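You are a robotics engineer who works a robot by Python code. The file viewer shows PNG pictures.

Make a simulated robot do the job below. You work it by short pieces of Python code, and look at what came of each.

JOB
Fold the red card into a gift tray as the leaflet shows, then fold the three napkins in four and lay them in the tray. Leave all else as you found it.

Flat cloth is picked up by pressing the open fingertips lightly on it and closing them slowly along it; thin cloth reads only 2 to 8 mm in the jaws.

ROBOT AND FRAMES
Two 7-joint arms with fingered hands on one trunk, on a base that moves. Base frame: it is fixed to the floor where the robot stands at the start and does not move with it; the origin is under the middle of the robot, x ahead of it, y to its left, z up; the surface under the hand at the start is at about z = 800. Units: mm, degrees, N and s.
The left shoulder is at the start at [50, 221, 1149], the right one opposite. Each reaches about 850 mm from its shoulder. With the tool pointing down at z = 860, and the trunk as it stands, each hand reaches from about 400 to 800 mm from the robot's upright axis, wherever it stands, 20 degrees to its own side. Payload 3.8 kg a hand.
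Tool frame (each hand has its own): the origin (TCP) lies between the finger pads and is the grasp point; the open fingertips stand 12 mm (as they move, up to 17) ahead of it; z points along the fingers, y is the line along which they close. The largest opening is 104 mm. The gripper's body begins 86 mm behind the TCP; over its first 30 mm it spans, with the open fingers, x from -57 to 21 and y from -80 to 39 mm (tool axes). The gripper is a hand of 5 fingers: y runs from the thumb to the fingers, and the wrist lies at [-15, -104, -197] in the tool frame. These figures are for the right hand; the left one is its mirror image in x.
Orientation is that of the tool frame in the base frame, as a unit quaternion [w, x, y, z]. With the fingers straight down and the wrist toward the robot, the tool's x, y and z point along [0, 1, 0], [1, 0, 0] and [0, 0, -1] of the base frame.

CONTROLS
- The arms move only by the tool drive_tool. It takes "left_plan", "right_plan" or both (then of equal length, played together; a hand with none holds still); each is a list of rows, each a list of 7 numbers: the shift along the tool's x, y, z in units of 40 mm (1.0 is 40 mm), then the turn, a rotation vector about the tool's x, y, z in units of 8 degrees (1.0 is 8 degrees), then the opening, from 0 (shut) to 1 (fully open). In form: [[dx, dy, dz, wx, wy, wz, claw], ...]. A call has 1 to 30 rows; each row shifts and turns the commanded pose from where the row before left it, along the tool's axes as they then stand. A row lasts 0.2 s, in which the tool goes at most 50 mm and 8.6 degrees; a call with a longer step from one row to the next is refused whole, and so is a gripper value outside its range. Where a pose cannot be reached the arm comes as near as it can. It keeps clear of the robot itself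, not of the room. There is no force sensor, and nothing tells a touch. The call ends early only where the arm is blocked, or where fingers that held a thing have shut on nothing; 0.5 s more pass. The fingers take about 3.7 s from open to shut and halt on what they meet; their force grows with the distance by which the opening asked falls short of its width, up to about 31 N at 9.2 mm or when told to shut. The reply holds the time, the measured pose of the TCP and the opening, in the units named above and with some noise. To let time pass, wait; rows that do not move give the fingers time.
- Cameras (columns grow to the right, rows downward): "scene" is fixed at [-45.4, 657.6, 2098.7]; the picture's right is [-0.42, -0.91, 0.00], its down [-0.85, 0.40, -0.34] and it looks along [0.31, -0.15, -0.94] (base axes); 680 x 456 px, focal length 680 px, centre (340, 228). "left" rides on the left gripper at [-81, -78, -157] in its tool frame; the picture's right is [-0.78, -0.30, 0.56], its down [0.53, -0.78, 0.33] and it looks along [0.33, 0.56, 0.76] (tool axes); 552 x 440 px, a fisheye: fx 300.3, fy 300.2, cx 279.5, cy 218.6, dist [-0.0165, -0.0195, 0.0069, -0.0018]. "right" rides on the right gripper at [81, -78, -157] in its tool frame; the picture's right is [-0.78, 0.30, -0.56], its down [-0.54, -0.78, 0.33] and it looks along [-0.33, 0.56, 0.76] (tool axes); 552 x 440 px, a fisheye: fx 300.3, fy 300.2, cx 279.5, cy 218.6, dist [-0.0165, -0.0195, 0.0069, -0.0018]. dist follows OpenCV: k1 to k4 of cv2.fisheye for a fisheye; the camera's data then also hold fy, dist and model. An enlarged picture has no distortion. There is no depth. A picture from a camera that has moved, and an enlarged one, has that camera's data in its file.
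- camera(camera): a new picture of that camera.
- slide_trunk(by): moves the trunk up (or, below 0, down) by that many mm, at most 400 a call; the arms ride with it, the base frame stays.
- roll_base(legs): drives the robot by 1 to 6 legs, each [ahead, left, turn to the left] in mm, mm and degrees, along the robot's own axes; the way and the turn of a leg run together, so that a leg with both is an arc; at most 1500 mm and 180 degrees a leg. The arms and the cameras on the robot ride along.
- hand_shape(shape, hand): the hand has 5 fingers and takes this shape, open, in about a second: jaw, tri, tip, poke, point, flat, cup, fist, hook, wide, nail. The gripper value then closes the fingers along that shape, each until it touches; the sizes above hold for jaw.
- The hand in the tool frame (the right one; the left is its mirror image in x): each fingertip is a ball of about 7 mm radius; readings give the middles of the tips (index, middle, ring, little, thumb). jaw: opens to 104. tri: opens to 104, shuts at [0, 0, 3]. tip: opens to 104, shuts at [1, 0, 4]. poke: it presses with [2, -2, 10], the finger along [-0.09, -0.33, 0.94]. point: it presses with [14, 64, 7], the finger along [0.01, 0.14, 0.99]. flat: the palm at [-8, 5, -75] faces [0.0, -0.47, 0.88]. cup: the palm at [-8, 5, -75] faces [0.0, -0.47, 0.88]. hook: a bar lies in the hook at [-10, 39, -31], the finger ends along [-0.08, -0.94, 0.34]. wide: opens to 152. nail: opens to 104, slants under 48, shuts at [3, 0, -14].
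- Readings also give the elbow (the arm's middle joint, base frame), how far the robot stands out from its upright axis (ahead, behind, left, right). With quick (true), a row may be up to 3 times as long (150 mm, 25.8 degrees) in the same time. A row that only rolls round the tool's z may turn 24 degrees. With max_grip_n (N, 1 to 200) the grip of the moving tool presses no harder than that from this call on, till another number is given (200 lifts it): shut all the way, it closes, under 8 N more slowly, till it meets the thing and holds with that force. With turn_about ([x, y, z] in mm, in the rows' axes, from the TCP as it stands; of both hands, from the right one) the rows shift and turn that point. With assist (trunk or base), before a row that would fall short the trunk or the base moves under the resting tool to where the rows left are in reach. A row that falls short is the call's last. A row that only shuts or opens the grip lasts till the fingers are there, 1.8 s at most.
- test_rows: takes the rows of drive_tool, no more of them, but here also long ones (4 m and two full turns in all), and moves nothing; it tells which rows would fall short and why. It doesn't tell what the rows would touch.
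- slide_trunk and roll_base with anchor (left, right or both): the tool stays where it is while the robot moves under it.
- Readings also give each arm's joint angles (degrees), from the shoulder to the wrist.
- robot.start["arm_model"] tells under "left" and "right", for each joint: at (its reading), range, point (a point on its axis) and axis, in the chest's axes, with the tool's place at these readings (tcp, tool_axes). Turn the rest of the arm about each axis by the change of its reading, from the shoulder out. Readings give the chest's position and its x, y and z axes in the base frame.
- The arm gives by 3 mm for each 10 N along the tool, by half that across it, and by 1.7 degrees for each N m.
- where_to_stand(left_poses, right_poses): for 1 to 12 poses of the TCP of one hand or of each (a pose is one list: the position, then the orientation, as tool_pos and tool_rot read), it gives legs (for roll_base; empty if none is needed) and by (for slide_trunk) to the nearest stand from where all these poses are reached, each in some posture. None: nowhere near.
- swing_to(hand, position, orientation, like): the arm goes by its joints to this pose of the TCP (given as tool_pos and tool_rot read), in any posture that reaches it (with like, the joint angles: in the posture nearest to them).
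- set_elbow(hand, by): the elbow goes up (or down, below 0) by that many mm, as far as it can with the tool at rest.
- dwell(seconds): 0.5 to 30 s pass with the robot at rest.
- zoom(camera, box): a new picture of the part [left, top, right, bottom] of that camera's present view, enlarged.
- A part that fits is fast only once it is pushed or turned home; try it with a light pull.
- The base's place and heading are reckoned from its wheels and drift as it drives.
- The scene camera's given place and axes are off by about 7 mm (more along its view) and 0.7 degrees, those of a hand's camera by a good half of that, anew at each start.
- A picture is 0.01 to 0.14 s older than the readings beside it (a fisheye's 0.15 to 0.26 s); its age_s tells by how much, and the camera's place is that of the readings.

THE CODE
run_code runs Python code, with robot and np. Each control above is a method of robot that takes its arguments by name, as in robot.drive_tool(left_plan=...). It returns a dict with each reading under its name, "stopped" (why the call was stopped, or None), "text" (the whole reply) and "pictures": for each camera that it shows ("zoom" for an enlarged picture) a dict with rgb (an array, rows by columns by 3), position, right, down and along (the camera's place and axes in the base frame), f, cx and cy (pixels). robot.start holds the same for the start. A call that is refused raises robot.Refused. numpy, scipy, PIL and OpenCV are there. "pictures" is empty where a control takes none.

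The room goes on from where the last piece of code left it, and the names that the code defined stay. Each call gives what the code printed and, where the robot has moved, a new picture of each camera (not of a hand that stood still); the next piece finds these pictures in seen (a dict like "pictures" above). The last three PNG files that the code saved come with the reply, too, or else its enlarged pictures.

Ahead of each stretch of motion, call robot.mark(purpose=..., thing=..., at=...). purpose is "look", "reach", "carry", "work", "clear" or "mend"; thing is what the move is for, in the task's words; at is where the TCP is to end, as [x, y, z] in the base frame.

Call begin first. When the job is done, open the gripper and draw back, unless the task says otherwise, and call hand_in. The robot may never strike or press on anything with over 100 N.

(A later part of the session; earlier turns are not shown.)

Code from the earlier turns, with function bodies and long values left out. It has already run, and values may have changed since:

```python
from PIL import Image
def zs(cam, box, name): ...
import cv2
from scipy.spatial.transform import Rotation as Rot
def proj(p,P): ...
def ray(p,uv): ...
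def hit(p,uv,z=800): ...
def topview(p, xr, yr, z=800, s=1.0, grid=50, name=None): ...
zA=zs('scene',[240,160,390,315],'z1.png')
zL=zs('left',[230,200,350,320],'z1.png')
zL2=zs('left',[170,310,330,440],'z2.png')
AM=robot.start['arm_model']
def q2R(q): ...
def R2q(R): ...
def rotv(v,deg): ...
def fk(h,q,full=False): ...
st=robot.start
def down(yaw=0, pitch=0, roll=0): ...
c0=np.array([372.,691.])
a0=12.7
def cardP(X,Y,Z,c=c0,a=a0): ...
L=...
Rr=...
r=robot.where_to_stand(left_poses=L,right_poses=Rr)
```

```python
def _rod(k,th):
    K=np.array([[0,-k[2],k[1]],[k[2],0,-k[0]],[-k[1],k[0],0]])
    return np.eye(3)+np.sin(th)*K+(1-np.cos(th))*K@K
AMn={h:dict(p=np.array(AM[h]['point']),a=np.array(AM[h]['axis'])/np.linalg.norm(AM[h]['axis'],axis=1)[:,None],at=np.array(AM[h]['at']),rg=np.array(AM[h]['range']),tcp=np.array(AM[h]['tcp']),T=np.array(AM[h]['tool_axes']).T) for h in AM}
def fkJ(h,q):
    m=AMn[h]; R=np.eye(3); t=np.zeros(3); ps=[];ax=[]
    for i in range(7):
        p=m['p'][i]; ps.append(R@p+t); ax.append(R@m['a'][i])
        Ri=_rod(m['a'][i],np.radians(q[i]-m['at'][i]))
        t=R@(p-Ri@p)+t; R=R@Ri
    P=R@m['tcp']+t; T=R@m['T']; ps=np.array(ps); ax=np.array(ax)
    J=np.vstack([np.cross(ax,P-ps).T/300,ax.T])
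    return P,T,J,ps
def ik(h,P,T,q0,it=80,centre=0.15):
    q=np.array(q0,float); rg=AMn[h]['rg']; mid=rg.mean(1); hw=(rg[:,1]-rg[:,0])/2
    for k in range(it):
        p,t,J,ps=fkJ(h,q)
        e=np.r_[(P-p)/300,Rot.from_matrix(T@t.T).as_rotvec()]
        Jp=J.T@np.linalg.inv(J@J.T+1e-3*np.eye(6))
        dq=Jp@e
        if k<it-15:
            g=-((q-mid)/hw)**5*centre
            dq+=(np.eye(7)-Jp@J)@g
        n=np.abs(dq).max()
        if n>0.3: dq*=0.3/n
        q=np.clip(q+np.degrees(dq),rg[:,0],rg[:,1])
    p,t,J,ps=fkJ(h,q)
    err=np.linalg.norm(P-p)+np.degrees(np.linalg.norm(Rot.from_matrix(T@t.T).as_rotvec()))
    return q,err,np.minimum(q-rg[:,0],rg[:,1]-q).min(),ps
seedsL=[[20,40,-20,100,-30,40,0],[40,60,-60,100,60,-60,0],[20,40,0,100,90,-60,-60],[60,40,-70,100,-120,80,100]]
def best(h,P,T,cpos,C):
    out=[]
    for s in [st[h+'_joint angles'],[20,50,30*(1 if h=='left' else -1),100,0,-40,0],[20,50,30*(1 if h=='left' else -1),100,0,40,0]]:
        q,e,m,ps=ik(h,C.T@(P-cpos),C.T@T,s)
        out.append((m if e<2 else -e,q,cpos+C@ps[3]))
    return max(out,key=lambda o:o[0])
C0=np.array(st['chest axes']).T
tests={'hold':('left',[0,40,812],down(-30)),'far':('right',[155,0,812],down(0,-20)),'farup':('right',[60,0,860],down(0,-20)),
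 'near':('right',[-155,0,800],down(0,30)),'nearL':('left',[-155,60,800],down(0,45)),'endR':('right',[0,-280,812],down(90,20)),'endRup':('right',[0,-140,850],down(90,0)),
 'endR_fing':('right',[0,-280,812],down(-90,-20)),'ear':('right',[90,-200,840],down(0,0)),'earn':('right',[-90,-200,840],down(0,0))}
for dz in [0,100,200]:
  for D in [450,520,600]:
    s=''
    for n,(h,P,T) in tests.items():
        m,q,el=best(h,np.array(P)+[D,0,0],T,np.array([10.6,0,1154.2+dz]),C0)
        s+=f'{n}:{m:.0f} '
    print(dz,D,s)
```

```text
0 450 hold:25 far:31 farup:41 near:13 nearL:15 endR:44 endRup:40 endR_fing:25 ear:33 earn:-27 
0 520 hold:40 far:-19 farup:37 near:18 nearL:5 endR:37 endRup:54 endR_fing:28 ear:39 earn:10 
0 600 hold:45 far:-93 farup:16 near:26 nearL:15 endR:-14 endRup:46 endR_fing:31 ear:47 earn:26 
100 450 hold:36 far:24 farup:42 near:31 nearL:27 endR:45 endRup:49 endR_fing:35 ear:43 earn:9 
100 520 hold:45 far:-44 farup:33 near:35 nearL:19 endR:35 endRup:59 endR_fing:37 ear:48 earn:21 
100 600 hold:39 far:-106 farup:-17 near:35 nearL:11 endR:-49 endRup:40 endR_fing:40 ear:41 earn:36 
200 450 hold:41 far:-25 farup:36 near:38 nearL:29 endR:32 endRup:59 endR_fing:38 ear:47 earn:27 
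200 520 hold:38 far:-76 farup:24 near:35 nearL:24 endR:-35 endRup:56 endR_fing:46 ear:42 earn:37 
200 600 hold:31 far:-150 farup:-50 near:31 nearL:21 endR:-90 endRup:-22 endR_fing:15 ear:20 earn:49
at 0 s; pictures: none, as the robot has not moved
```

```python
LAST={}
CMD={}; CLAW={'left':1.0,'right':1.0}
def upd(r,sync=()):
    for k,v in r.items():
        if k not in('pictures','text'): LAST[k]=v
    for h in sync: CMD[h]=(np.array(LAST[h+'_tool_pos'],float),q2R(LAST[h+'_tool_rot']))
upd(robot.start,('left','right'))
robot.mark(purpose='reach',thing='red card',at=[372,691,900])
r=robot.roll_base(legs=[[-11,594,12.6]]); print(r['stopped'])
r=robot.slide_trunk(by=70); print(r['text']); upd(r,('left','right'))
```

```text
None
time_s: 5.5
left_tool_pos: [179.6, 1022.3, 995.8]
left_tool_rot: [0.002, 0.635, 0.773, -0.001]
left_grip_width: 103.6
left_shape: jaw
left_fingertips: [[-5.8, 57.4, 2.6], [10.5, 59.3, 4.7], [29.0, 59.8, 0.5], [42.9, 57.6, -19.2], [0.4, -58.6, 2.2]]
left_joint angles: [-17.7, 33.2, 40.5, 141.1, 50.8, -92.6, 4.7]
left_elbow: [-187.0, 968.9, 998.0]
right_tool_pos: [402.6, 725.0, 1066.4]
right_tool_rot: [0.0, 0.629, 0.777, 0.003]
right_grip_width: 103.6
right_shape: jaw
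right_fingertips: [[5.5, 58.3, 2.7], [-10.7, 58.8, 4.2], [-28.6, 58.9, 0.7], [-42.8, 57.5, -18.7], [0.4, -59.1, 1.8]]
right_joint angles: [97.8, 20.6, -87.5, 102.3, -122.5, 87.0, -98.7]
right_elbow: [292.0, 358.9, 1244.0]
trunk travel left (down, up): [-297.0, 159.0]
robot x, y, heading: [-74.7, 588.8, 11.3]
stands out: [570.0, 320.0, 470.0, 350.0]
chest position: [-83.3, 585.9, 1226.1]
chest axes: [[0.9778, 0.198, -0.0685], [-0.1985, 0.9801, -0.0002], [0.0671, 0.0138, 0.9976]]
at 6 s; pictures: scene, right, left
```

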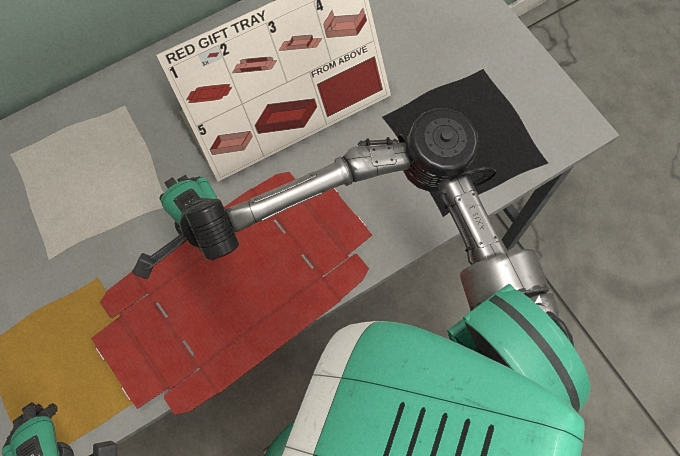

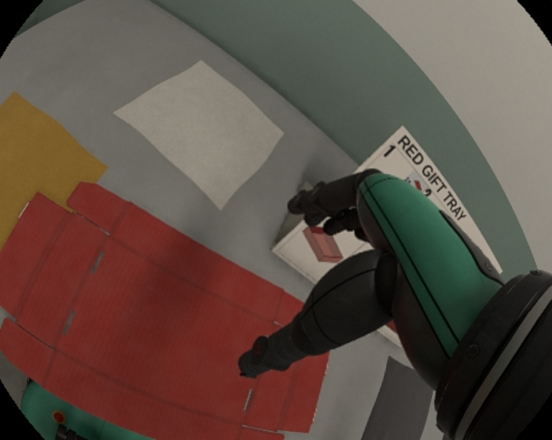

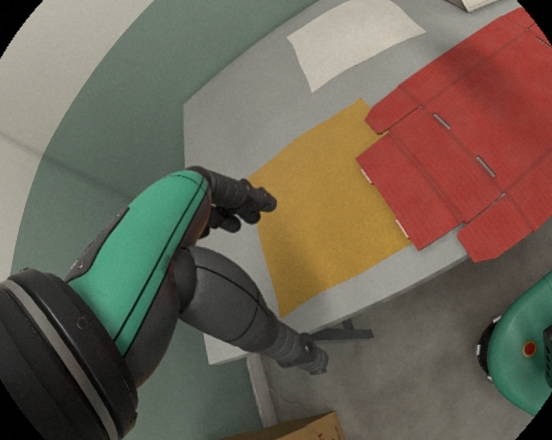

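```python
V1={k:dict(v) for k,v in seen.items()}
topview(seen['left'],(160,600),(380,1300),s=1.5,grid=50,name='z1.png',z=801)
topview(seen['right'],(160,600),(380,1020),s=2,grid=50,name='z2.png',z=801)
```

```text
at 6 s; pictures: z1.png, z2.png
```

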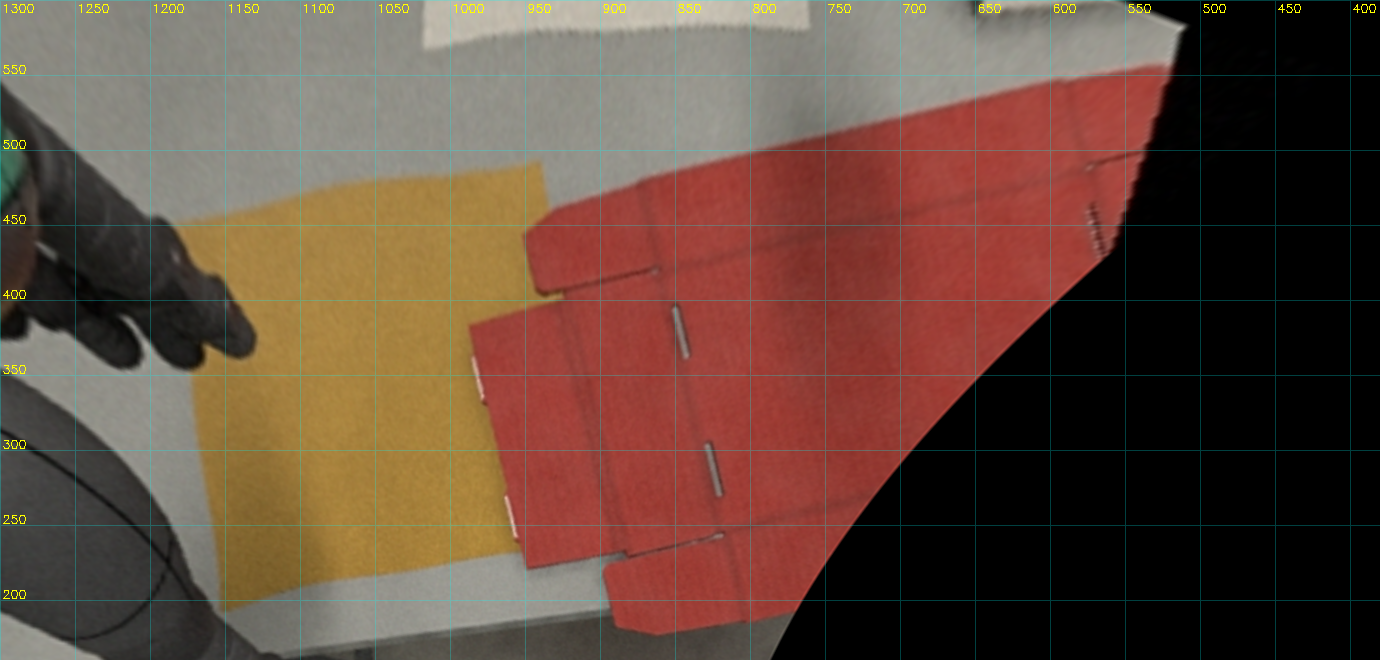

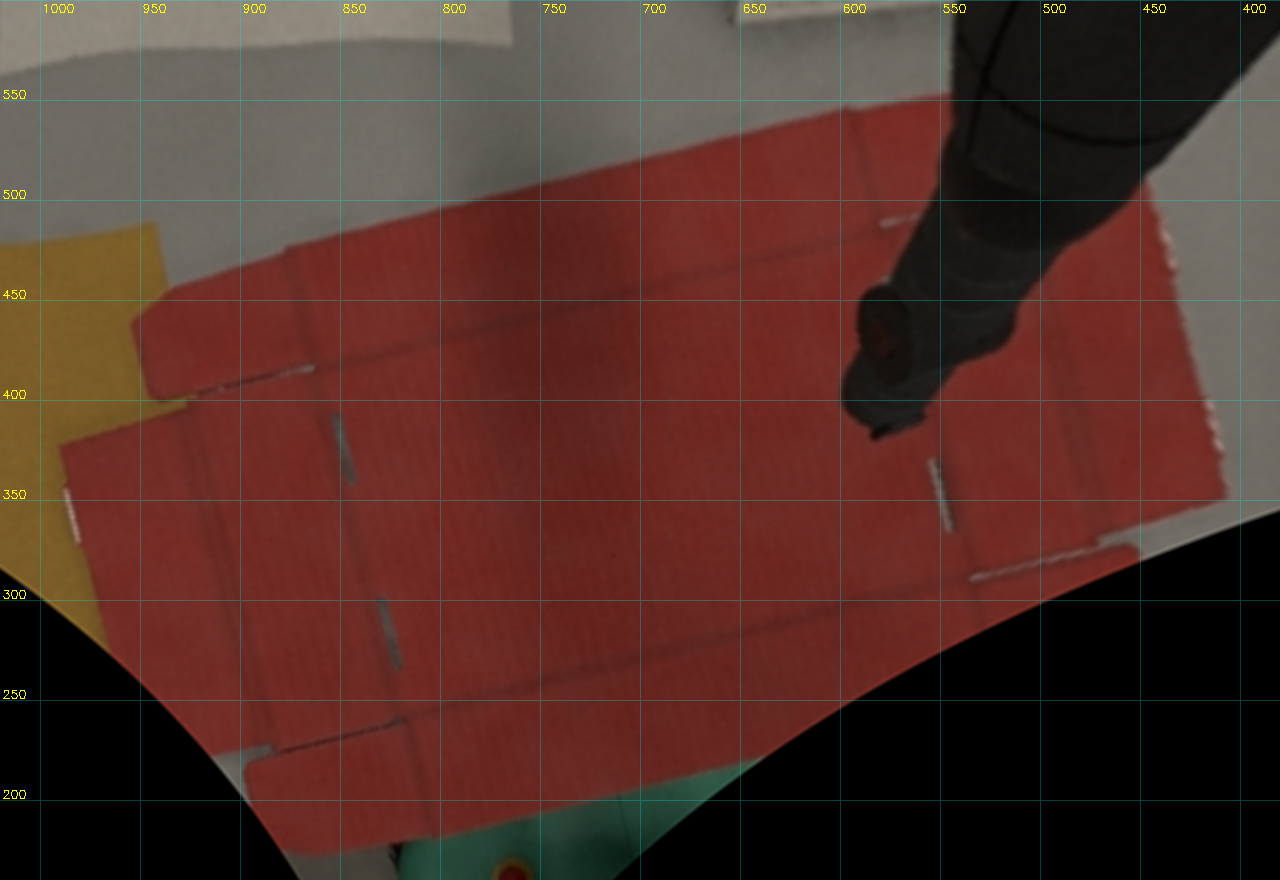

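```python
from scipy.spatial.transform import Slerp
from scipy.interpolate import PchipInterpolator
CARD=dict(c=np.array([365.,698.]),a=13.9)
def cP(X,Y,Z): return cardP(X,Y,Z,CARD['c'],CARD['a'])
def cR(yaw=0,pitch=0,roll=0): return down(CARD['a']+yaw,pitch,roll)
def toC(P):
    a=np.radians(CARD['a']); d=np.asarray(P,float)[...,:2]-CARD['c']
    return np.round(np.stack([d[...,0]*np.cos(a)+d[...,1]*np.sin(a),-d[...,0]*np.sin(a)+d[...,1]*np.cos(a),np.asarray(P,float)[...,2]],-1),1)
def ang(Ra,Rb): return np.degrees(np.linalg.norm(Rot.from_matrix(Ra.T@Rb).as_rotvec()))
def path(h,wps,start=None,smooth=True,wmax=7.5):
    """wps: (P,R,claw,step mm per row[,min rows]); None keeps the last value. Gives a list of (P,R,claw)."""
    P0,R0=CMD[h] if start is None else start[:2]; c=CLAW[h] if start is None else start[2]
    Ps=[np.array(P0,float)];Rs=[R0];cs=[c];ts=[0]
    for w in wps:
        P=Ps[-1] if w[0] is None else np.array(w[0],float); R=Rs[-1] if w[1] is None else w[1]; c=cs[-1] if w[2] is None else w[2]
        n=max(1,int(np.ceil(np.linalg.norm(P-Ps[-1])/w[3]-1e-6)),int(np.ceil(ang(Rs[-1],R)/wmax-1e-6)),w[4] if len(w)>4 else 1)
        Ps.append(P);Rs.append(R);cs.append(c);ts.append(ts[-1]+n)
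    t=np.arange(1,ts[-1]+1)
    Pi=PchipInterpolator(ts,np.array(Ps))(t) if smooth and len(ts)>2 else np.c_[[np.interp(t,ts,np.array(Ps)[:,i]) for i in range(3)]].T
    Ri=Slerp(ts,Rot.from_matrix(np.array(Rs)))(t).as_matrix(); ci=np.interp(t,ts,cs)
    return [(Pi[i],Ri[i],float(ci[i])) for i in range(len(t))]
def rows(h,poses,start=None):
    P,R=CMD[h] if start is None else start[:2]; out=[]
    for Pn,Rn,c in poses:
        out.append([float(x) for x in np.r_[R.T@(Pn-P)/40,np.degrees(Rot.from_matrix(R.T@Rn).as_rotvec())/8,np.clip(c,0,1)]]); P,R=Pn,Rn
    return out
def pad(L,R):
    n=max(len(L or []),len(R or []))
    if L: L=L+[L[-1]]*(n-len(L))
    if R: R=R+[R[-1]]*(n-len(R))
    return L,R,n
def test(L=None,R=None):
    L,R,n=pad(L,R); kw={}
    k=int(np.ceil(n/30)); idx=sorted(set(list(range(k-1,n,k))+[n-1]))[-30:]
    if L: kw['left_plan']=rows('left',[L[i] for i in idx])
    if R: kw['right_plan']=rows('right',[R[i] for i in idx])
    r=robot.test_rows(**kw); print('test',n,'rows:',r['text']); return r
def tips(h):
    return np.array(LAST[h+'_tool_pos'])+np.array(LAST[h+'_fingertips'])@q2R(LAST[h+'_tool_rot']).T
def report(hs=('left','right')):
    for h in hs:
        P=np.array(LAST[h+'_tool_pos']);R=q2R(LAST[h+'_tool_rot'])
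        print(h,'pos',P,'card',toC(P),'meas-cmd',np.round(P-CMD[h][0],1),'rot err %.1f'%ang(R,CMD[h][1]),'grip',LAST[h+'_grip_width'],LAST[h+'_shape'])
        print('   tips(tool)',LAST[h+'_fingertips']); print('   tips(card)',toC(tips(h)).tolist()); print('   q',LAST[h+'_joint angles'],'elbow',LAST[h+'_elbow'])
def go(L=None,R=None,quiet=False,**kw):
    L,R,n=pad(L,R); hs=[h for h,x in(('left',L),('right',R)) if x]
    k=int(np.ceil(n/30)); m=int(np.ceil(n/k))
    for i in range(0,n,m):
        a={}
        if L: a['left_plan']=rows('left',L[i:i+m])
        if R: a['right_plan']=rows('right',R[i:i+m])
        r=robot.drive_tool(**a,**kw); upd(r)
        for h,x in(('left',L),('right',R)):
            if x: e=x[i:i+m][-1]; CMD[h]=(e[0].copy(),e[1].copy()); CLAW[h]=e[2]
        if r['stopped']:
            print('STOPPED',r['stopped']); print(r['text'][:600]); upd(r,hs); break
    if not quiet: print('t',LAST['time_s']); report(hs)
    return r
def mark(p,t,at): robot.mark(purpose=p,thing=t,at=[float(x) for x in at])
pR=path('right',[(cP(15,-85,835),cR(90),0.5,35)])
pL=path('left',[(cP(20,190,930),cR(-10,-8),0.6,40),(cP(150,40,850),cR(-10,-20),0.43,35)])
test(pL,pR)
```

```text
test 13 rows: right hand would fall short: row 9, 10, 11, 12, 13 (row 9: joint 7 at its end (1 is at the shoulder); short by 15.0 mm and 5.0 degrees; another posture of the arm reaches the last pose; with assist the robot looks for a place from which the rows are in reach)
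left fingertips at the last pose, as now bent (base frame): [[554.0, 770.0, 827.0], [553.0, 787.0, 826.0], [555.0, 804.0, 829.0], [557.0, 819.0, 848.0], [444.0, 768.0, 868.0]]
right fingertips at the last pose, as now bent (base frame): [[379.0, 672.0, 834.0], [396.0, 677.0, 833.0], [412.0, 682.0, 837.0], [427.0, 683.0, 856.0], [413.0, 560.0, 835.0]]
at 6 s; pictures: scene
```

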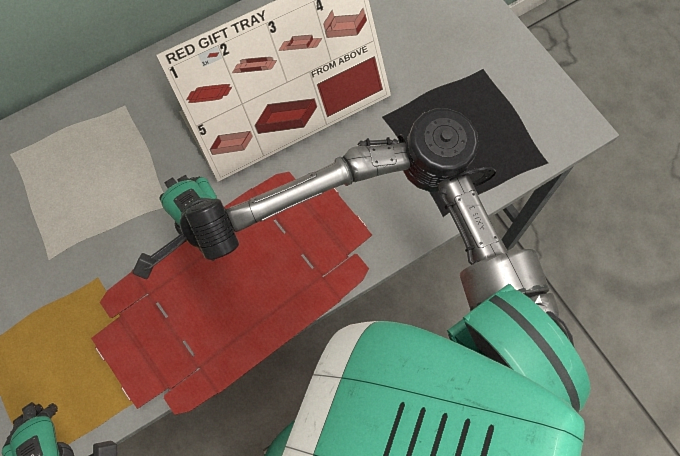

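```python
def chest(): return np.array(LAST['chest position']),np.array(LAST['chest axes']).T
def sol(h,P,R,q0,centre=0.15):
    c,C=chest(); q,e,m,ps=ik(h,C.T@(np.array(P)-c),C.T@R,q0,centre=centre); return q,e,m,c+C@ps[3]
def allsol(h,P,R,n=14,seed=0):
    rs=np.random.RandomState(seed); rg=AMn[h]['rg']; out=[]
    for i in range(n):
        q0=rg.mean(1)+(rs.rand(7)-.5)*(rg[:,1]-rg[:,0])*0.7
        q,e,m,el=sol(h,P,R,q0)
        if e<2 and all(np.abs(q-o[0]).max()>30 for o in out): out.append((q,m,el))
    return sorted(out,key=lambda o:-o[1])
for h,n,P,R in [('right','hold',cP(-17,-85,812),cR(90)),('right','endscoop',cP(0,-270,812),cR(90,25)),('right','yaw0',cP(0,-200,840),cR(0)),('right','yaw45',cP(-60,-200,840),cR(45)),
                ('left','far',cP(140,40,815),cR(-10,-20)),('left','near',cP(-135,50,815),cR(-10,25)),('left','hold',cP(-17,85,812),cR(-90)),('left','endscoop',cP(0,270,812),cR(-90,25))]:
    print(h,n)
    for q,m,el in allsol(h,P,R)[:4]: print('   ',np.round(q),round(m),toC(el))
```

```text
right hold
    [  75.   41. -101.   90.  -70.   42.  120.] 46 [-214.1 -403.1 1142.6]
    [  37.   32.  -48.   90. -104.   71.  122.] 44 [-278.9 -367.5 1018.5]
    [ 37.  32. -48.  90.  76. -71. -58.] 44 [-279.4 -366.7 1017.5]
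right endscoop
    [ 63.  52. -90.  58. -26.  72.  64.] 43 [-266.5 -441.8 1117.5]
    [  32.   36.  -20.   58.  102.  -92. -101.] 23 [-300.6 -391.  1021.2]
    [  89.   42. -145.   58. -164.  -71. -135.] 0 [-214.9 -416.7 1180.2]
right yaw0
    [  4.  17. -13. 117.   7. -76.  18.] 27 [-406.6 -305.5  942.8]
    [ 25.  50. -45. 117.  21. -68.  52.] 27 [-346.9 -437.7 1041.4]
    [  67.   60.  -93.  117. -152.   58. -105.] 12 [-288.6 -466.8 1142.6]
    [ -66.  140.   31.  117. -152.   43.  -69.] 0 [-211.9 -409.7 1280. ]
right yaw45
    [ -2.  29.  -6. 119.  47. -74. -28.] 25 [-435.  -361.5  964.4]
    [ 27.  67. -50. 119.  60. -43.  -2.] 25 [-373.4 -486.8 1107.2]
    [  -2.   22.   -2.  119. -137.   79.  147.] 25 [-437.5 -332.4  950.9]
    [ 107.   64. -140.  119. -125.   19. -153.] 7 [-295.5 -483.5 1235.1]
left far
    [ 55.   8. -48.  54.  32. -75.  24.] 31 [-172.   224.9 1056.5]
    [  79.   15. -100.   54. -105.   57. -142.] 30 [-132.   251.3 1146.1]
left near
    [ 23.  49. -87. 130. -42. -75.  91.] 14 [-333.5  415.8 1022. ]
    [-28.  26. -37. 130. -50. -44.  58.] 14 [-533.   333.6  982. ]
    [-45.  -3. -22. 130. -34. -23.  18.] 14 [-614.1  199.5 1010.7]
    [-49. -14. -19. 130. 164.  19. 172.] 0 [-622.5  148.2 1030.3]
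left hold
    [ 74.  49. -99.  95. -73.  41. 122.] 48 [-205.6  409.9 1144.7]
    [  31.   37.  -41.   95. -105.   71.  123.] 44 [-276.3  371.4 1014.1]
    [ 25.  31. -31.  95.  68. -78. -60.] 37 [-289.9  348.1  991.2]
left endscoop
    [ 60.  60. -89.  63. -24.  70.  62.] 45 [-260.   449.3 1127.7]
    [ 27.  47. -26.  63. -64.  85.  77.] 30 [-298.7  418.2 1042.1]
    [  23.   40.  -13.   63.  104.  -91. -101.] 24 [-302.   396.9 1019.2]
    [  91.   50. -147.   63. -164.  -69. -137.] 0 [-205.1  422.3 1190.1]
at 6 s; pictures: none, as the robot has not moved
```

```python
Ph=cP(-17,-85,930); Rh=cR(90)
q1,e,m,el=sol('right',Ph,Rh,[37,32,-48,90,76,-71,-58],centre=0.02); print(np.round(q1),e,m,toC(el))
q0=np.array(LAST['right_joint angles']); c,C=chest()
for t in np.linspace(0,1,11):
    P,T,J,ps=fkJ('right',q0+(q1-q0)*t)
    print(round(t,1),toC(c+C@P),'cam',toC(c+C@(P+T@[81,-78,-157])),'wrist',toC(c+C@ps[5]),'el',toC(c+C@ps[3]))
print(toC(LAST['left_tool_pos']))
```

```text
[ 47.  36. -46. 101.  82. -80. -46.] 1.33687365348022e-13 35.36649694155432 [-255.1 -387.8 1056.3]
0.0 [  42.7   17.6 1067. ] cam [ -33.7  100.7 1223.6] wrist [ -63.4    5.5 1263.5] el [-152.4 -310.9 1244.1]
0.1 [ -23.5   96.9 1061.4] cam [ -37.1   98.8 1254. ] wrist [ -54.6   -7.  1257. ] el [-154.2 -318.8 1221.1]
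0.2 [ -69.6  157.7 1117.2] cam [ -15.2   75.6 1283.4] wrist [ -45.3  -21.5 1248.9] el [-158.2 -326.7 1198.5]
0.3 [ -66.6  181.2 1205.1] cam [  24.9   34.1 1290.5] wrist [ -36.1  -37.7 1239. ] el [-164.2 -334.6 1176.5]
0.4 [ -10.   161.1 1279.6] cam [  65.5  -15.9 1264.1] wrist [ -27.3  -55.6 1227.4] el [-172.2 -342.4 1155.4]
0.5 [  77.6  106.7 1301.3] cam [  87.3  -62.5 1208.7] wrist [ -19.2  -75.1 1214. ] el [-182.2 -350.1 1135.3]
0.6 [ 157.5   38.3 1255.6] cam [  78.8  -96.7 1142.1] wrist [ -12.2  -95.9 1199. ] el [-193.8 -357.8 1116.4]
0.7 [ 193.6  -21.7 1158.2] cam [  41.4 -116.6 1086.6] wrist [  -6.8 -117.9 1182.5] el [-207.1 -365.5 1098.9]
0.8 [ 168.5  -59.6 1046.9] cam [ -11.7 -127.8 1058.7] wrist [  -3.1 -141.  1164.9] el [-221.9 -373.  1083. ]
0.9 [ 89.6 -76.1 962.4] cam [ -63.  -140.2 1061.8] wrist [  -1.5 -164.9 1146.3] el [-237.9 -380.5 1068.8]
1.0 [-17. -85. 930.] cam [ -98. -163. 1087.] wrist [  -2.  -189.4 1127.2] el [-255.1 -387.8 1056.3]
[-102.1  359.3  995.8]
at 6 s; pictures: none, as the robot has not moved
```

```python
mark('reach','red card (floor, to steady it)',cP(-17,-85,810))
try:
    r=robot.swing_to(hand='right',position=[float(x) for x in cP(-17,-85,900)],orientation=R2q(cR(90)),like=[float(x) for x in q1])
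    print(r['stopped']); upd(r,('right',)); CMD['right']=(cP(-17,-85,900),cR(90)); report(['right'])
except robot.Refused as e: print('refused',e)
```

```text
None
right pos [368.5 611.5 899.6] card [-17.4 -84.8 899.6] meas-cmd [-0.4  0.1 -0.4] rot err 0.3 grip 103.9 jaw
   tips(tool) [[5.5, 58.3, 2.7], [-10.7, 58.8, 4.2], [-28.6, 58.9, 0.7], [-42.8, 57.5, -18.7], [0.4, -59.1, 1.8]]
   tips(card) [[-22.7, -26.5, 896.8], [-6.5, -26.1, 895.3], [11.5, -26.0, 898.7], [25.7, -27.4, 918.1], [-18.0, -143.9, 897.9]]
   q [44.1, 35.9, -46.9, 98.8, 80.2, -77.3, -48.8] elbow [203.0, 261.0, 1046.2]
at 10 s; pictures: scene, right
```

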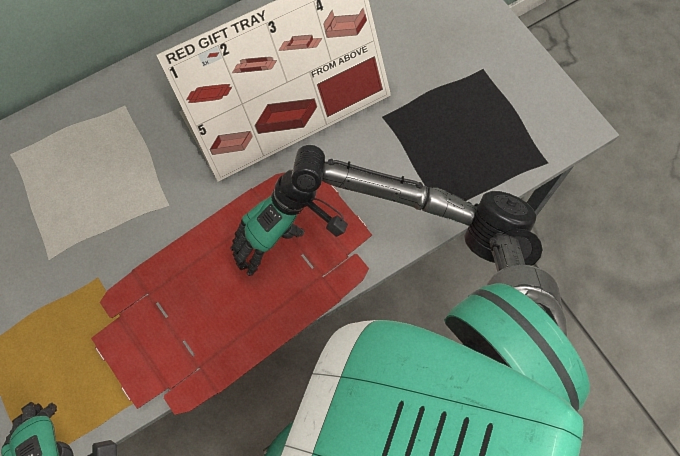

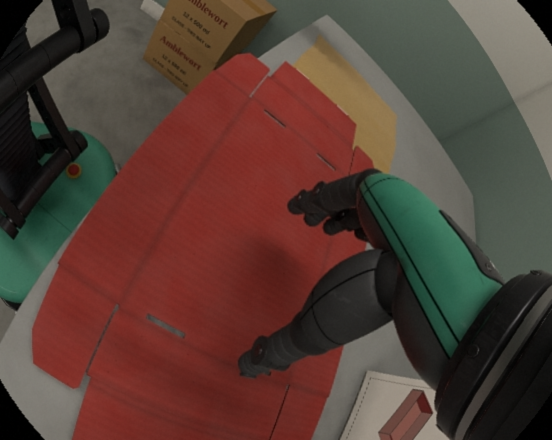

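```python
ZT=801.
WX=90.5; EY=146.; ENDY=148.3; WH=61.5; OH=64.5; TOPW=6.; IH=60.3
def card_lines(far=0,near=0,ears=(0,0,0,0),endL=(0,0,0),endR=(0,0,0)):
    """polylines in card coordinates; ears: farL, farR, nearL, nearR"""
    Ls=[]; r=np.radians
    Ls.append(np.array([[WX,ENDY,0],[WX,-ENDY,0],[-WX,-ENDY,0],[-WX,ENDY,0],[WX,ENDY,0]]))
    for sx in(1,-1):
        for sy in(1,-1):
            Ls.append(np.array([[sx*66,sy*140,0],[sx*66,sy*144,0],[sx*28.5,sy*144,0],[sx*28.5,sy*140,0],[sx*66,sy*140,0]]))
    for sx,a,ea in((1,far,ears[:2]),(-1,near,ears[2:])):
        u=np.array([sx*np.cos(r(a)),0,np.sin(r(a))]); n=np.array([-sx*np.sin(r(a)),0,np.cos(r(a))]); o=np.array([sx*WX,0,0]); y=np.array([0,1.,0])
        Ls.append(np.array([o+EY*y,o+EY*y+WH*u,o-EY*y+WH*u,o-EY*y]))
        for sy,b in((1,ea[0]),(-1,ea[1])):
            d=sy*y*np.cos(r(b))+n*np.sin(r(b)); oo=o+sy*EY*y
            Ls.append(np.array([oo+uu*u+dd*d for uu,dd in[(60,0),(55,59),(43.3,84),(4.5,84),(1.3,80),(1.3,0)]]))
    for sy,e in((1,endL),(-1,endR)):
        x=np.array([1.,0,0]); o=np.array([0,sy*ENDY,0]); A=np.cumsum(e)
        d=[np.array([0,sy*np.cos(r(a)),np.sin(r(a))]) for a in A]
        o1=o+OH*d[0]; o2=o1+TOPW*d[1]; o3=o2+IH*d[2]
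        Ls.append(np.array([o+89.5*x,o1+89.5*x,o1-89.5*x,o-89.5*x]))
        Ls.append(np.array([o2+86*x,o3+82.8*x,o3+63*x,o3+62*x+3*d[2],o3+31*x+3*d[2],o3+30*x,o3-30*x,o3-31*x+3*d[2],o3-62*x+3*d[2],o3-63*x,o3-82.8*x,o2-86*x,o2+86*x]))
    return Ls
def c2w(Q,z=None):
    Q=np.atleast_2d(Q); a=np.radians(CARD['a'])
    return np.c_[CARD['c'][0]+np.cos(a)*Q[:,0]-np.sin(a)*Q[:,1],CARD['c'][1]+np.sin(a)*Q[:,0]+np.cos(a)*Q[:,1],Q[:,2]+(ZT if z is None else z)]
def overlay(p,Ls,name,s=2,pts=None,crop=None,gain=1.0):
    im=cv2.resize(np.clip(p['rgb']*gain,0,255).astype(np.uint8),None,fx=s,fy=s,interpolation=cv2.INTER_CUBIC)
    for Lq in Ls:
        W=c2w(Lq); D=np.vstack([np.linspace(W[i],W[i+1],12) for i in range(len(W)-1)])
        ok=((D-p['position'])@p['along'])>5
        uv=proj(p,D)*s
        for i in range(len(uv)-1):
            if ok[i] and ok[i+1] and np.abs(uv[i:i+2]).max()<1e4: cv2.line(im,tuple(int(round(v*8)) for v in uv[i]),tuple(int(round(v*8)) for v in uv[i+1]),(0,255,255),1,cv2.LINE_AA,3)
    if pts is not None:
        for uv in proj(p,pts)*s:
            if np.abs(uv).max()<1e4: cv2.circle(im,(int(uv[0]),int(uv[1])),3,(255,255,0),-1)
    if crop: im=im[crop[1]*s:crop[3]*s,crop[0]*s:crop[2]*s]
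    Image.fromarray(im).save(name)
overlay(seen['right'],card_lines(),'z1.png',pts=tips('right'),gain=1.5)
overlay(seen['scene'],card_lines(),'z2.png',pts=tips('right'),s=3,crop=(70,140,400,430))
```

```text
at 10 s; pictures: z1.png, z2.png
```

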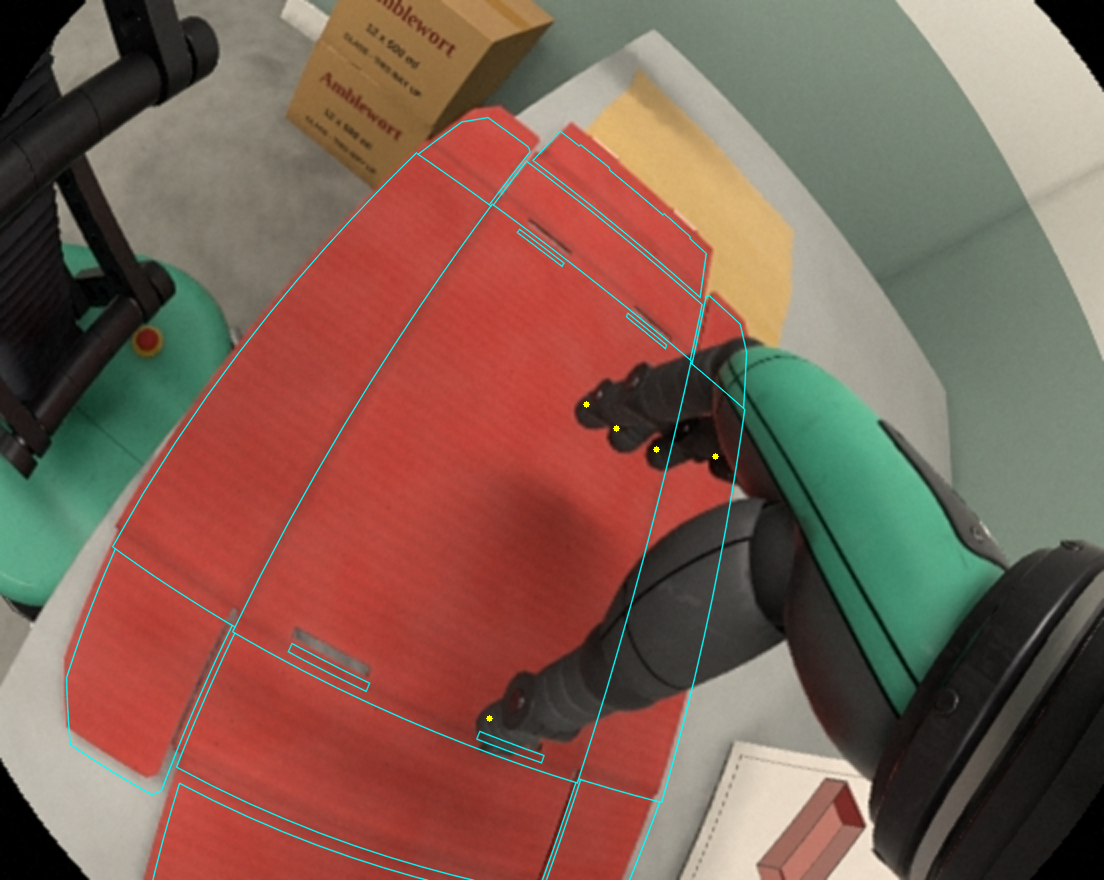

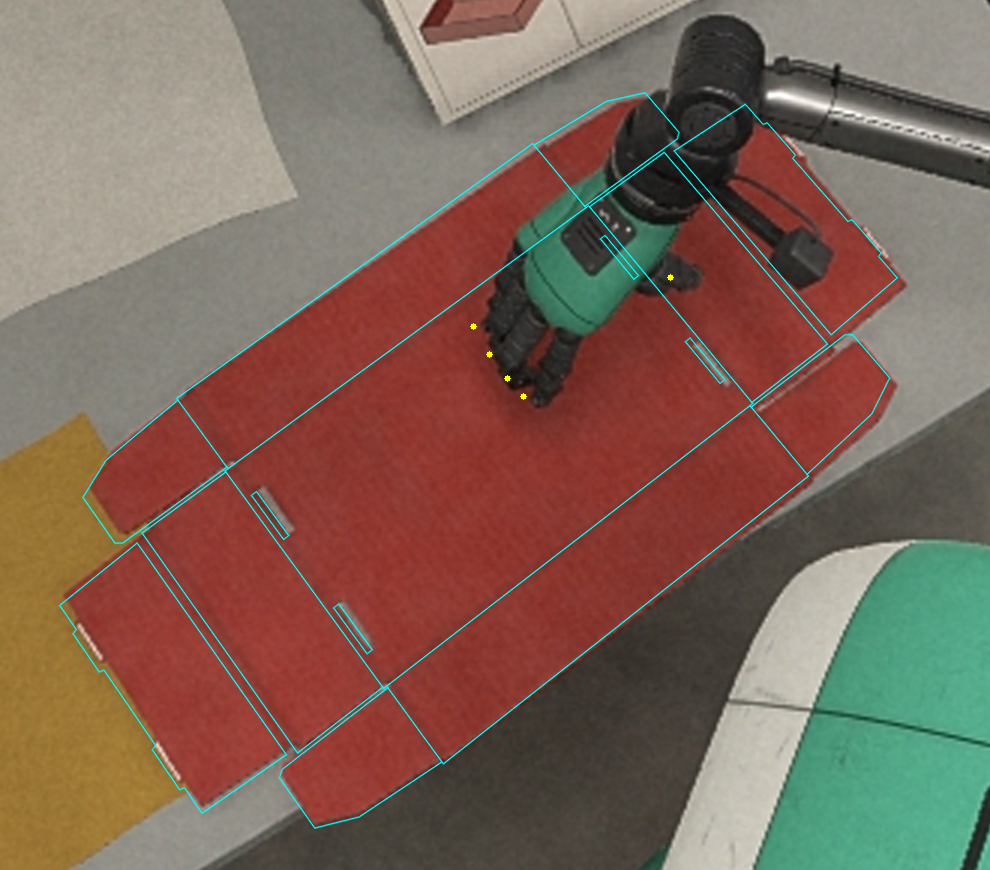

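```python
def zq(cam,box):
    return robot.zoom(camera=cam,box=[int(b) for b in box])['pictures']['zoom']
def ball(im,p,P,rad,s=1,col=(255,255,0)):
    d=P-np.asarray(p['position']); d/=np.linalg.norm(d); a=np.cross(d,[0.3,0.5,0.8]); a/=np.linalg.norm(a); b=np.cross(d,a)
    t=np.linspace(0,2*np.pi,25); uv=proj(p,P+rad*(np.outer(np.cos(t),a)+np.outer(np.sin(t),b)))*s
    for u in uv: cv2.circle(im,(int(round(u[0])),int(round(u[1]))),1,col,-1)
def tipzoom(h,idx,half=35,gain=2.2,fix=None):
    p0=robot.camera(camera=h)['pictures'][h]; T=tips(h)
    uv=proj(p0,T[idx])[0]; z=zq(h,[uv[0]-half,uv[1]-half,uv[0]+half,uv[1]+half])
    if fix: z=fix(z,h)
    im=np.clip(z['rgb']*gain,0,255).astype(np.uint8).copy()
    for t in T: ball(im,z,t,7)
    return im,z
ims=[];ZS={}
for h in('right','left'):
    row=[]
    for i in(1,4):
        im,z=tipzoom(h,i); row.append(im); ZS[h,i]=z
        print(h,i,np.round(proj(z,tips(h)),1).tolist(),z['f'])
    ims.append(np.hstack(row))
Image.fromarray(np.vstack(ims)).save('z1.png')
```

```text
right 1 [[171.2, 195.1], [274.7, 277.3], [411.7, 351.6], [626.2, 374.8], [-185.6, 1363.1]] 2059.2
right 4 [[597.5, -735.1], [684.9, -665.6], [800.8, -602.8], [982.1, -583.1], [296.0, 252.0]] 1740.2
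left 1 [[391.2, 202.7], [287.0, 277.6], [141.4, 349.4], [-72.0, 374.9], [730.8, 1361.0]] 2059.2
left 4 [[-24.1, -732.6], [-112.8, -668.9], [-236.7, -607.8], [-418.3, -586.0], [265.0, 253.2]] 1752.5
at 10 s; pictures: z1.png
```

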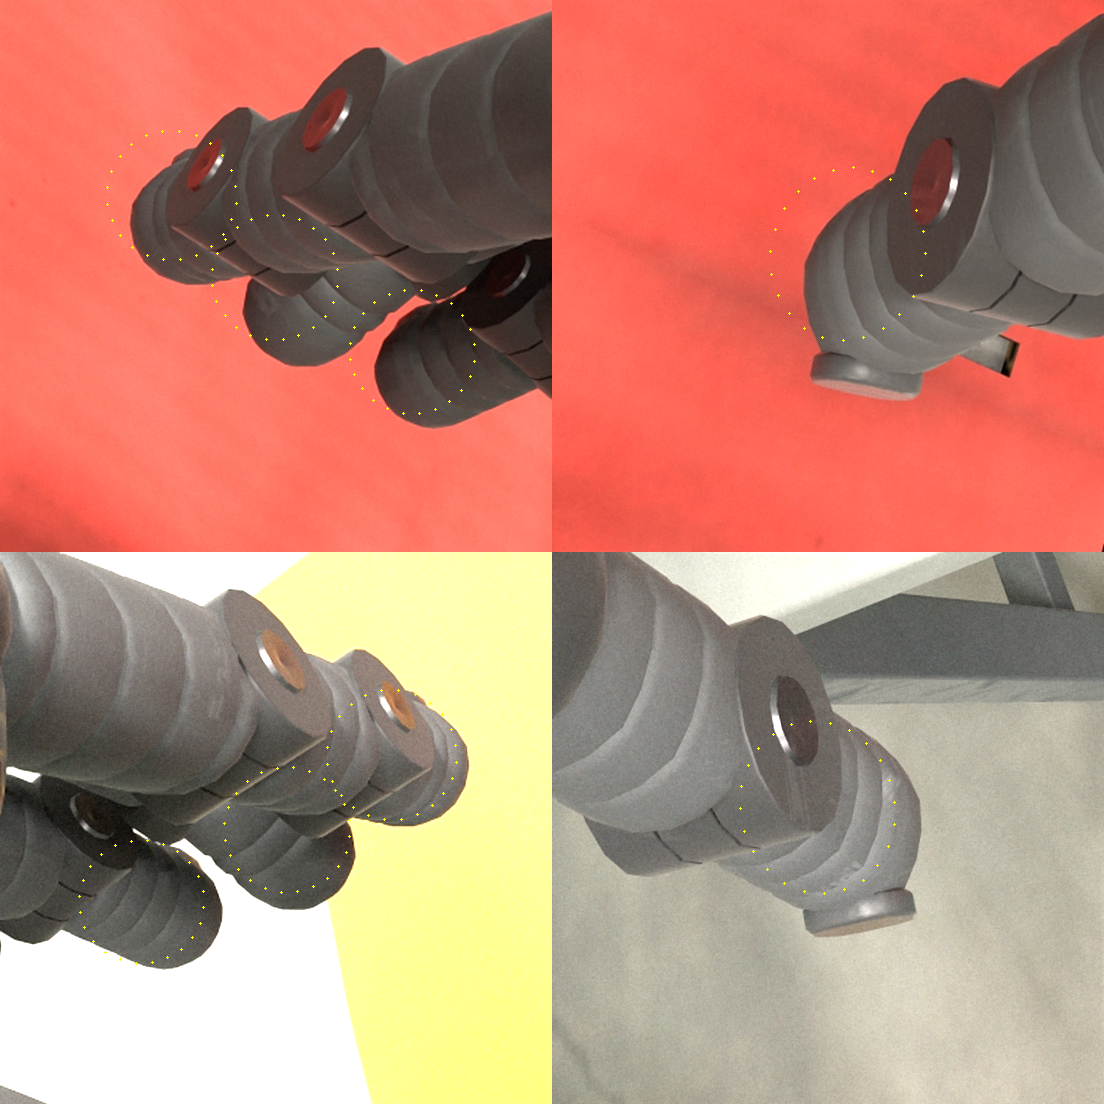

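```python
CAMOFF={'right':(-2.9,-2.5),'left':(-1.8,-1.1)}
def fixc(p,h):
    p=dict(p)
    if h in CAMOFF: p['position']=np.array(p['position'])+CAMOFF[h][0]*np.array(p['right'])+CAMOFF[h][1]*np.array(p['down'])
    return p
def cam(h): return fixc(robot.camera(camera=h)['pictures'][h],h)
def zoomat(h,P,half=40,gain=1.0):
    p0=cam(h); uv=proj(p0,P)[0]; H,W=p0['rgb'].shape[:2]
    b=[max(0,uv[0]-half),max(0,uv[1]-half),min(W,uv[0]+half),min(H,uv[1]+half)]
    z=fixc(zq(h,b),h); z['rgb']=np.clip(z['rgb']*gain,0,255).astype(np.uint8); return z
mark('reach','red card (far long wall)',cP(140,40,815))
r=robot.hand_shape(shape='nail',hand='left'); upd(r); print(LAST['left_fingertips'],LAST['left_grip_width'])
pR=path('right',[(cP(-17,-80,824),cR(90),0.5,8)])
pL=path('left',[(cP(20,190,940),cR(-10,-8),0.7,40),(cP(150,45,850),cR(-10,-20),0.42,30)])
t=test(pL,pR)
if 'short' not in t['text']: go(pL,pR)
```

```text
[[0.2, 57.6, 1.8], [9.4, -2.9, -42.2], [25.1, -7.9, -49.9], [35.5, -9.5, -55.3], [0.4, -58.6, 2.2]] 97.6
test 14 rows: every row is in reach
left fingertips at the last pose, as now bent (base frame): [[552.0, 781.0, 828.0], [510.0, 787.0, 892.0], [507.0, 803.0, 900.0], [507.0, 814.0, 906.0], [443.0, 773.0, 869.0]]
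right fingertips at the last pose, as now bent (base frame): [[348.0, 671.0, 821.0], [364.0, 676.0, 820.0], [381.0, 680.0, 824.0], [396.0, 682.0, 843.0], [382.0, 559.0, 822.0]]
t 14.5
left pos [498.9 776.8 849.9] card [148.9  44.3 849.9] meas-cmd [-0.9 -0.9 -0.1] rot err 0.4 grip 45.8 nail
   tips(tool) [[-0.5, 28.4, -13.4], [8.7, -3.7, -48.4], [25.6, -6.6, -55.6], [36.2, -8.2, -62.8], [0.4, -30.0, -13.1]]
   tips(card) [[179.6, 38.3, 852.6], [163.5, 50.3, 896.6], [166.3, 67.0, 904.4], [169.2, 77.2, 911.8], [125.7, 48.8, 872.6]]
   q [54.2, 3.7, -35.6, 55.1, 23.5, -81.6, 18.6] elbow [147.0, 858.9, 1055.0]
right pos [368.1 616.5 823.5] card [-16.6 -79.9 823.5] meas-cmd [ 0.4  0.2 -0.5] rot err 0.3 grip 52.8 jaw
   tips(tool) [[5.2, 32.4, 3.3], [-11.5, 34.7, 4.5], [-27.3, 34.6, 0.3], [-42.8, 36.7, -12.1], [0.1, -34.1, 2.8]]
   tips(card) [[-21.6, -47.5, 820.1], [-4.9, -45.2, 818.9], [10.9, -45.4, 823.1], [26.4, -43.3, 835.5], [-16.8, -114.0, 820.8]]
   q [39.4, 32.9, -49.9, 91.3, 76.6, -70.5, -55.8] elbow [188.8, 272.1, 1025.1]
at 15 s; pictures: scene, right, left
```

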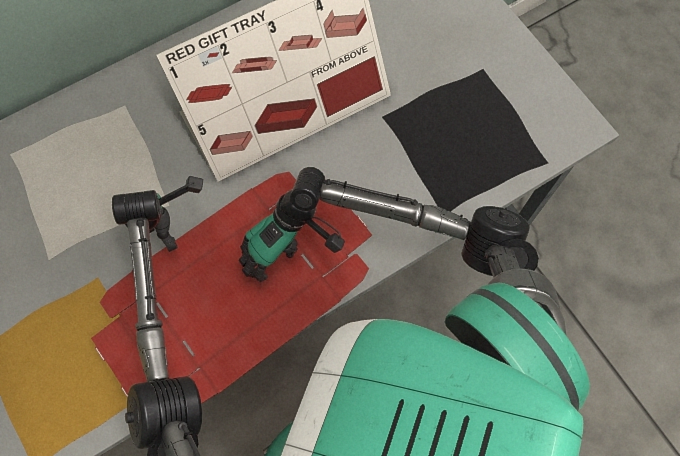

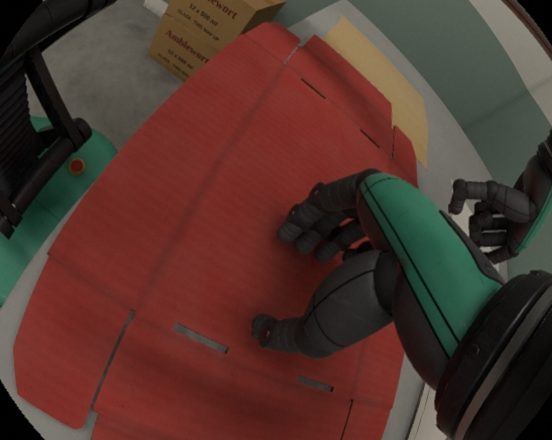

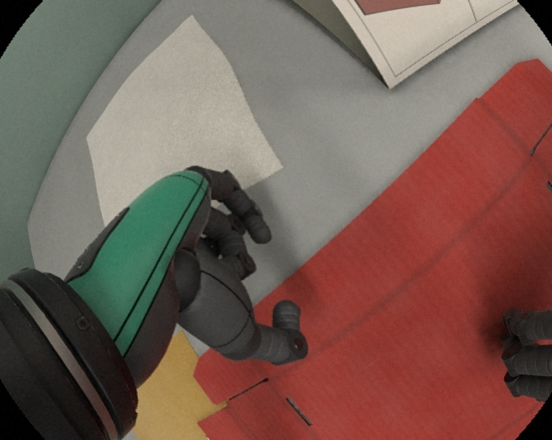

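```python
T=tips('left')
z=zoomat('right',T[0],half=35,gain=2.0); im=z['rgb'].copy()
for t in T: ball(im,z,t,7)
# level line through the tip
for d in([1,0,0],[0,0,1]):
    a=np.radians(CARD['a']); v=np.array([d[0]*np.cos(a),d[0]*np.sin(a),d[2]]); uv=proj(z,np.array([T[0]-30*v,T[0]+30*v])); cv2.line(im,tuple(uv[0].astype(int).tolist()),tuple(uv[1].astype(int).tolist()),(0,255,255),1)
z2=zoomat('left',T[0],half=45,gain=1.6); im2=z2['rgb'].copy()
z3=zoomat('left',T[4],half=45,gain=1.6); im3=z3['rgb'].copy()
for t in T: ball(im2,z2,t,7); ball(im3,z3,t,7)
Image.fromarray(np.hstack([im,im2,im3])).save('z1.png')
overlay(cam('left'),card_lines(),'z2.png',pts=tips('right'))
overlay(cam('right'),card_lines(),'z3.png',pts=tips('left'),gain=1.5)
```

```text
at 15 s; pictures: z1.png, z2.png, z3.png
```

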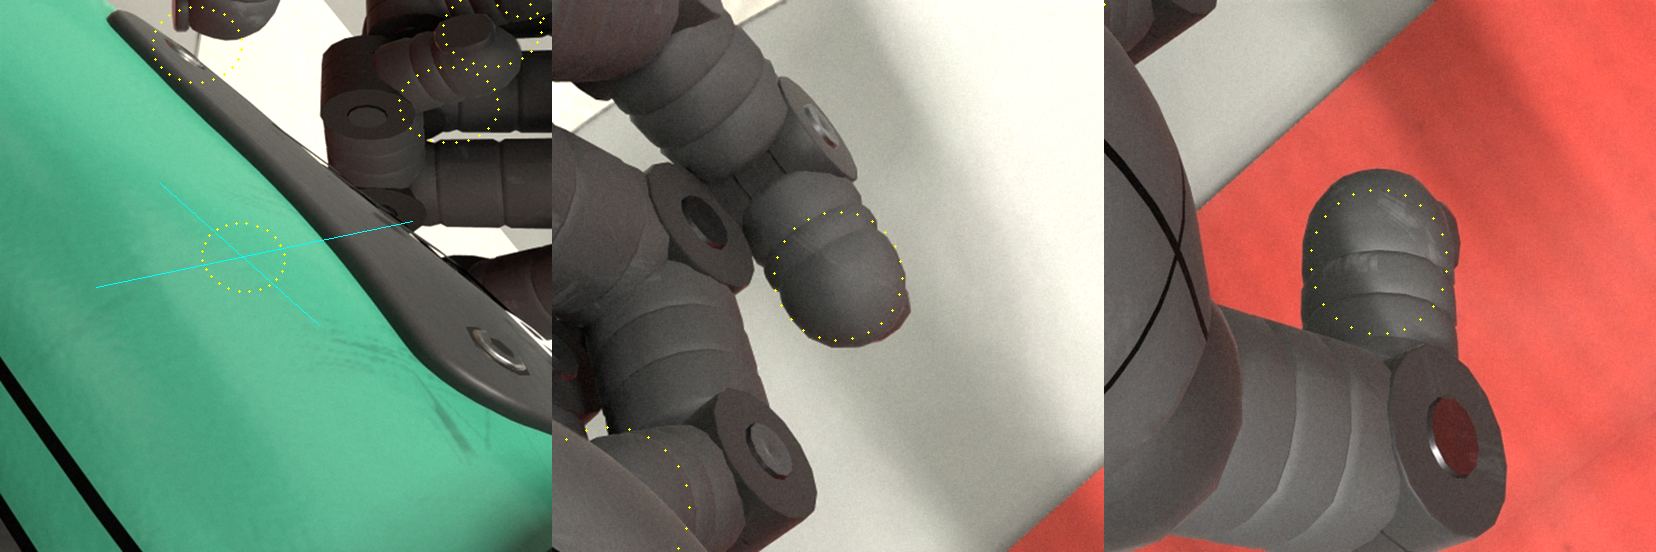

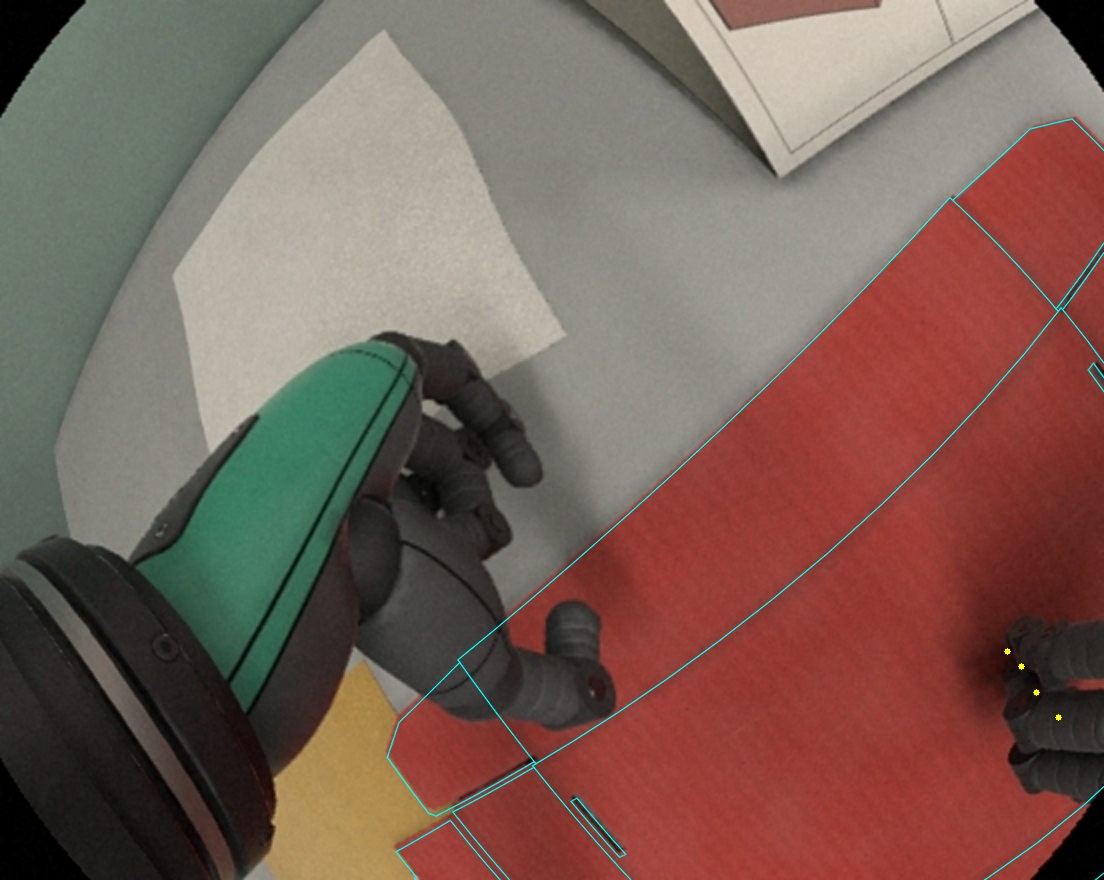

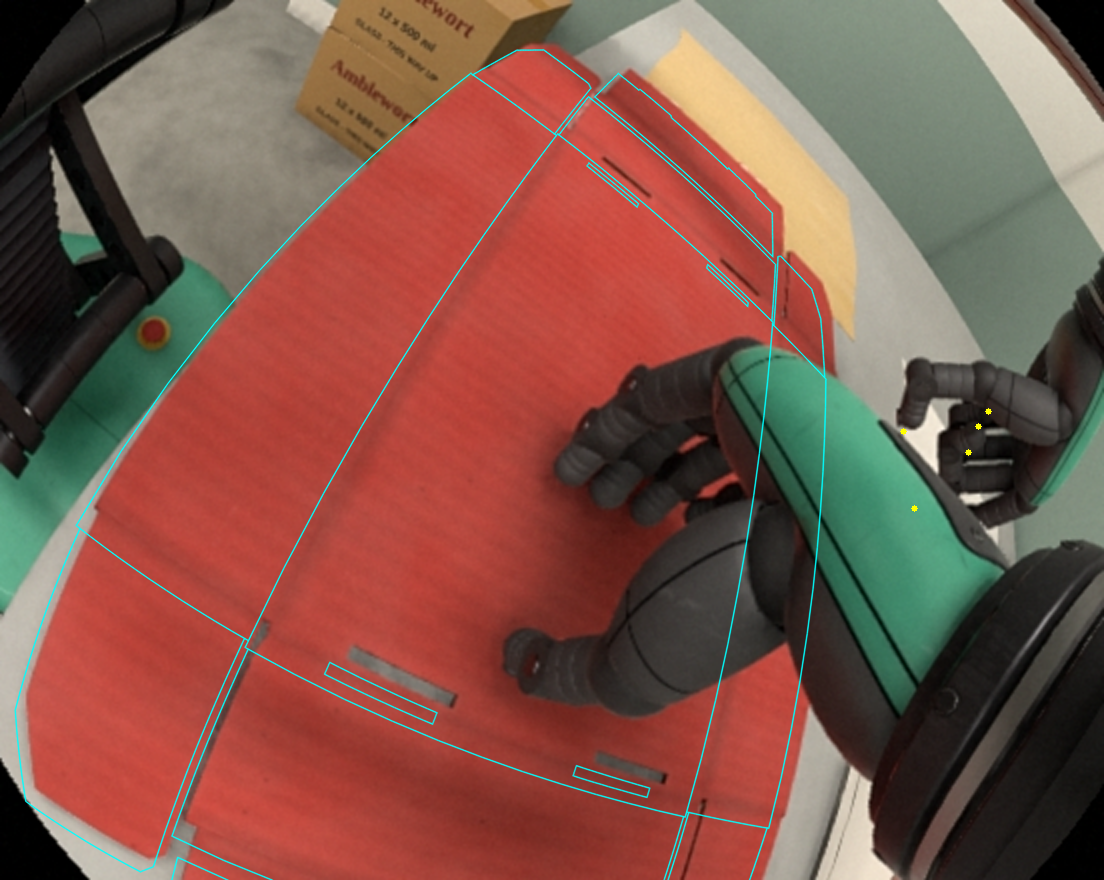

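```python
T=tips('left')
z=zoomat('right',T[4]+[-8,0,5],half=28,gain=2.0); im=z['rgb'].copy()
RL=q2R(LAST['left_tool_rot'])
P0=T[4]+np.array([3,9,0.])
for v,col in((RL[:,1],(0,255,0)),(RL[:,2],(0,0,255)),(RL[:,0],(255,0,0))):
    uv=proj(z,np.array([P0,P0+20*v])); cv2.line(im,tuple(uv[0].astype(int).tolist()),tuple(uv[1].astype(int).tolist()),col,1)
ball(im,z,P0,7)
print(RL.T@(P0-z['position'])/np.linalg.norm(P0-z['position']))
Image.fromarray(cv2.resize(im,None,fx=1.6,fy=1.6,interpolation=cv2.INTER_CUBIC)).save('z1.png')
```

```text
[0.75035684 0.65227918 0.1072217 ]
at 15 s; pictures: z1.png
```

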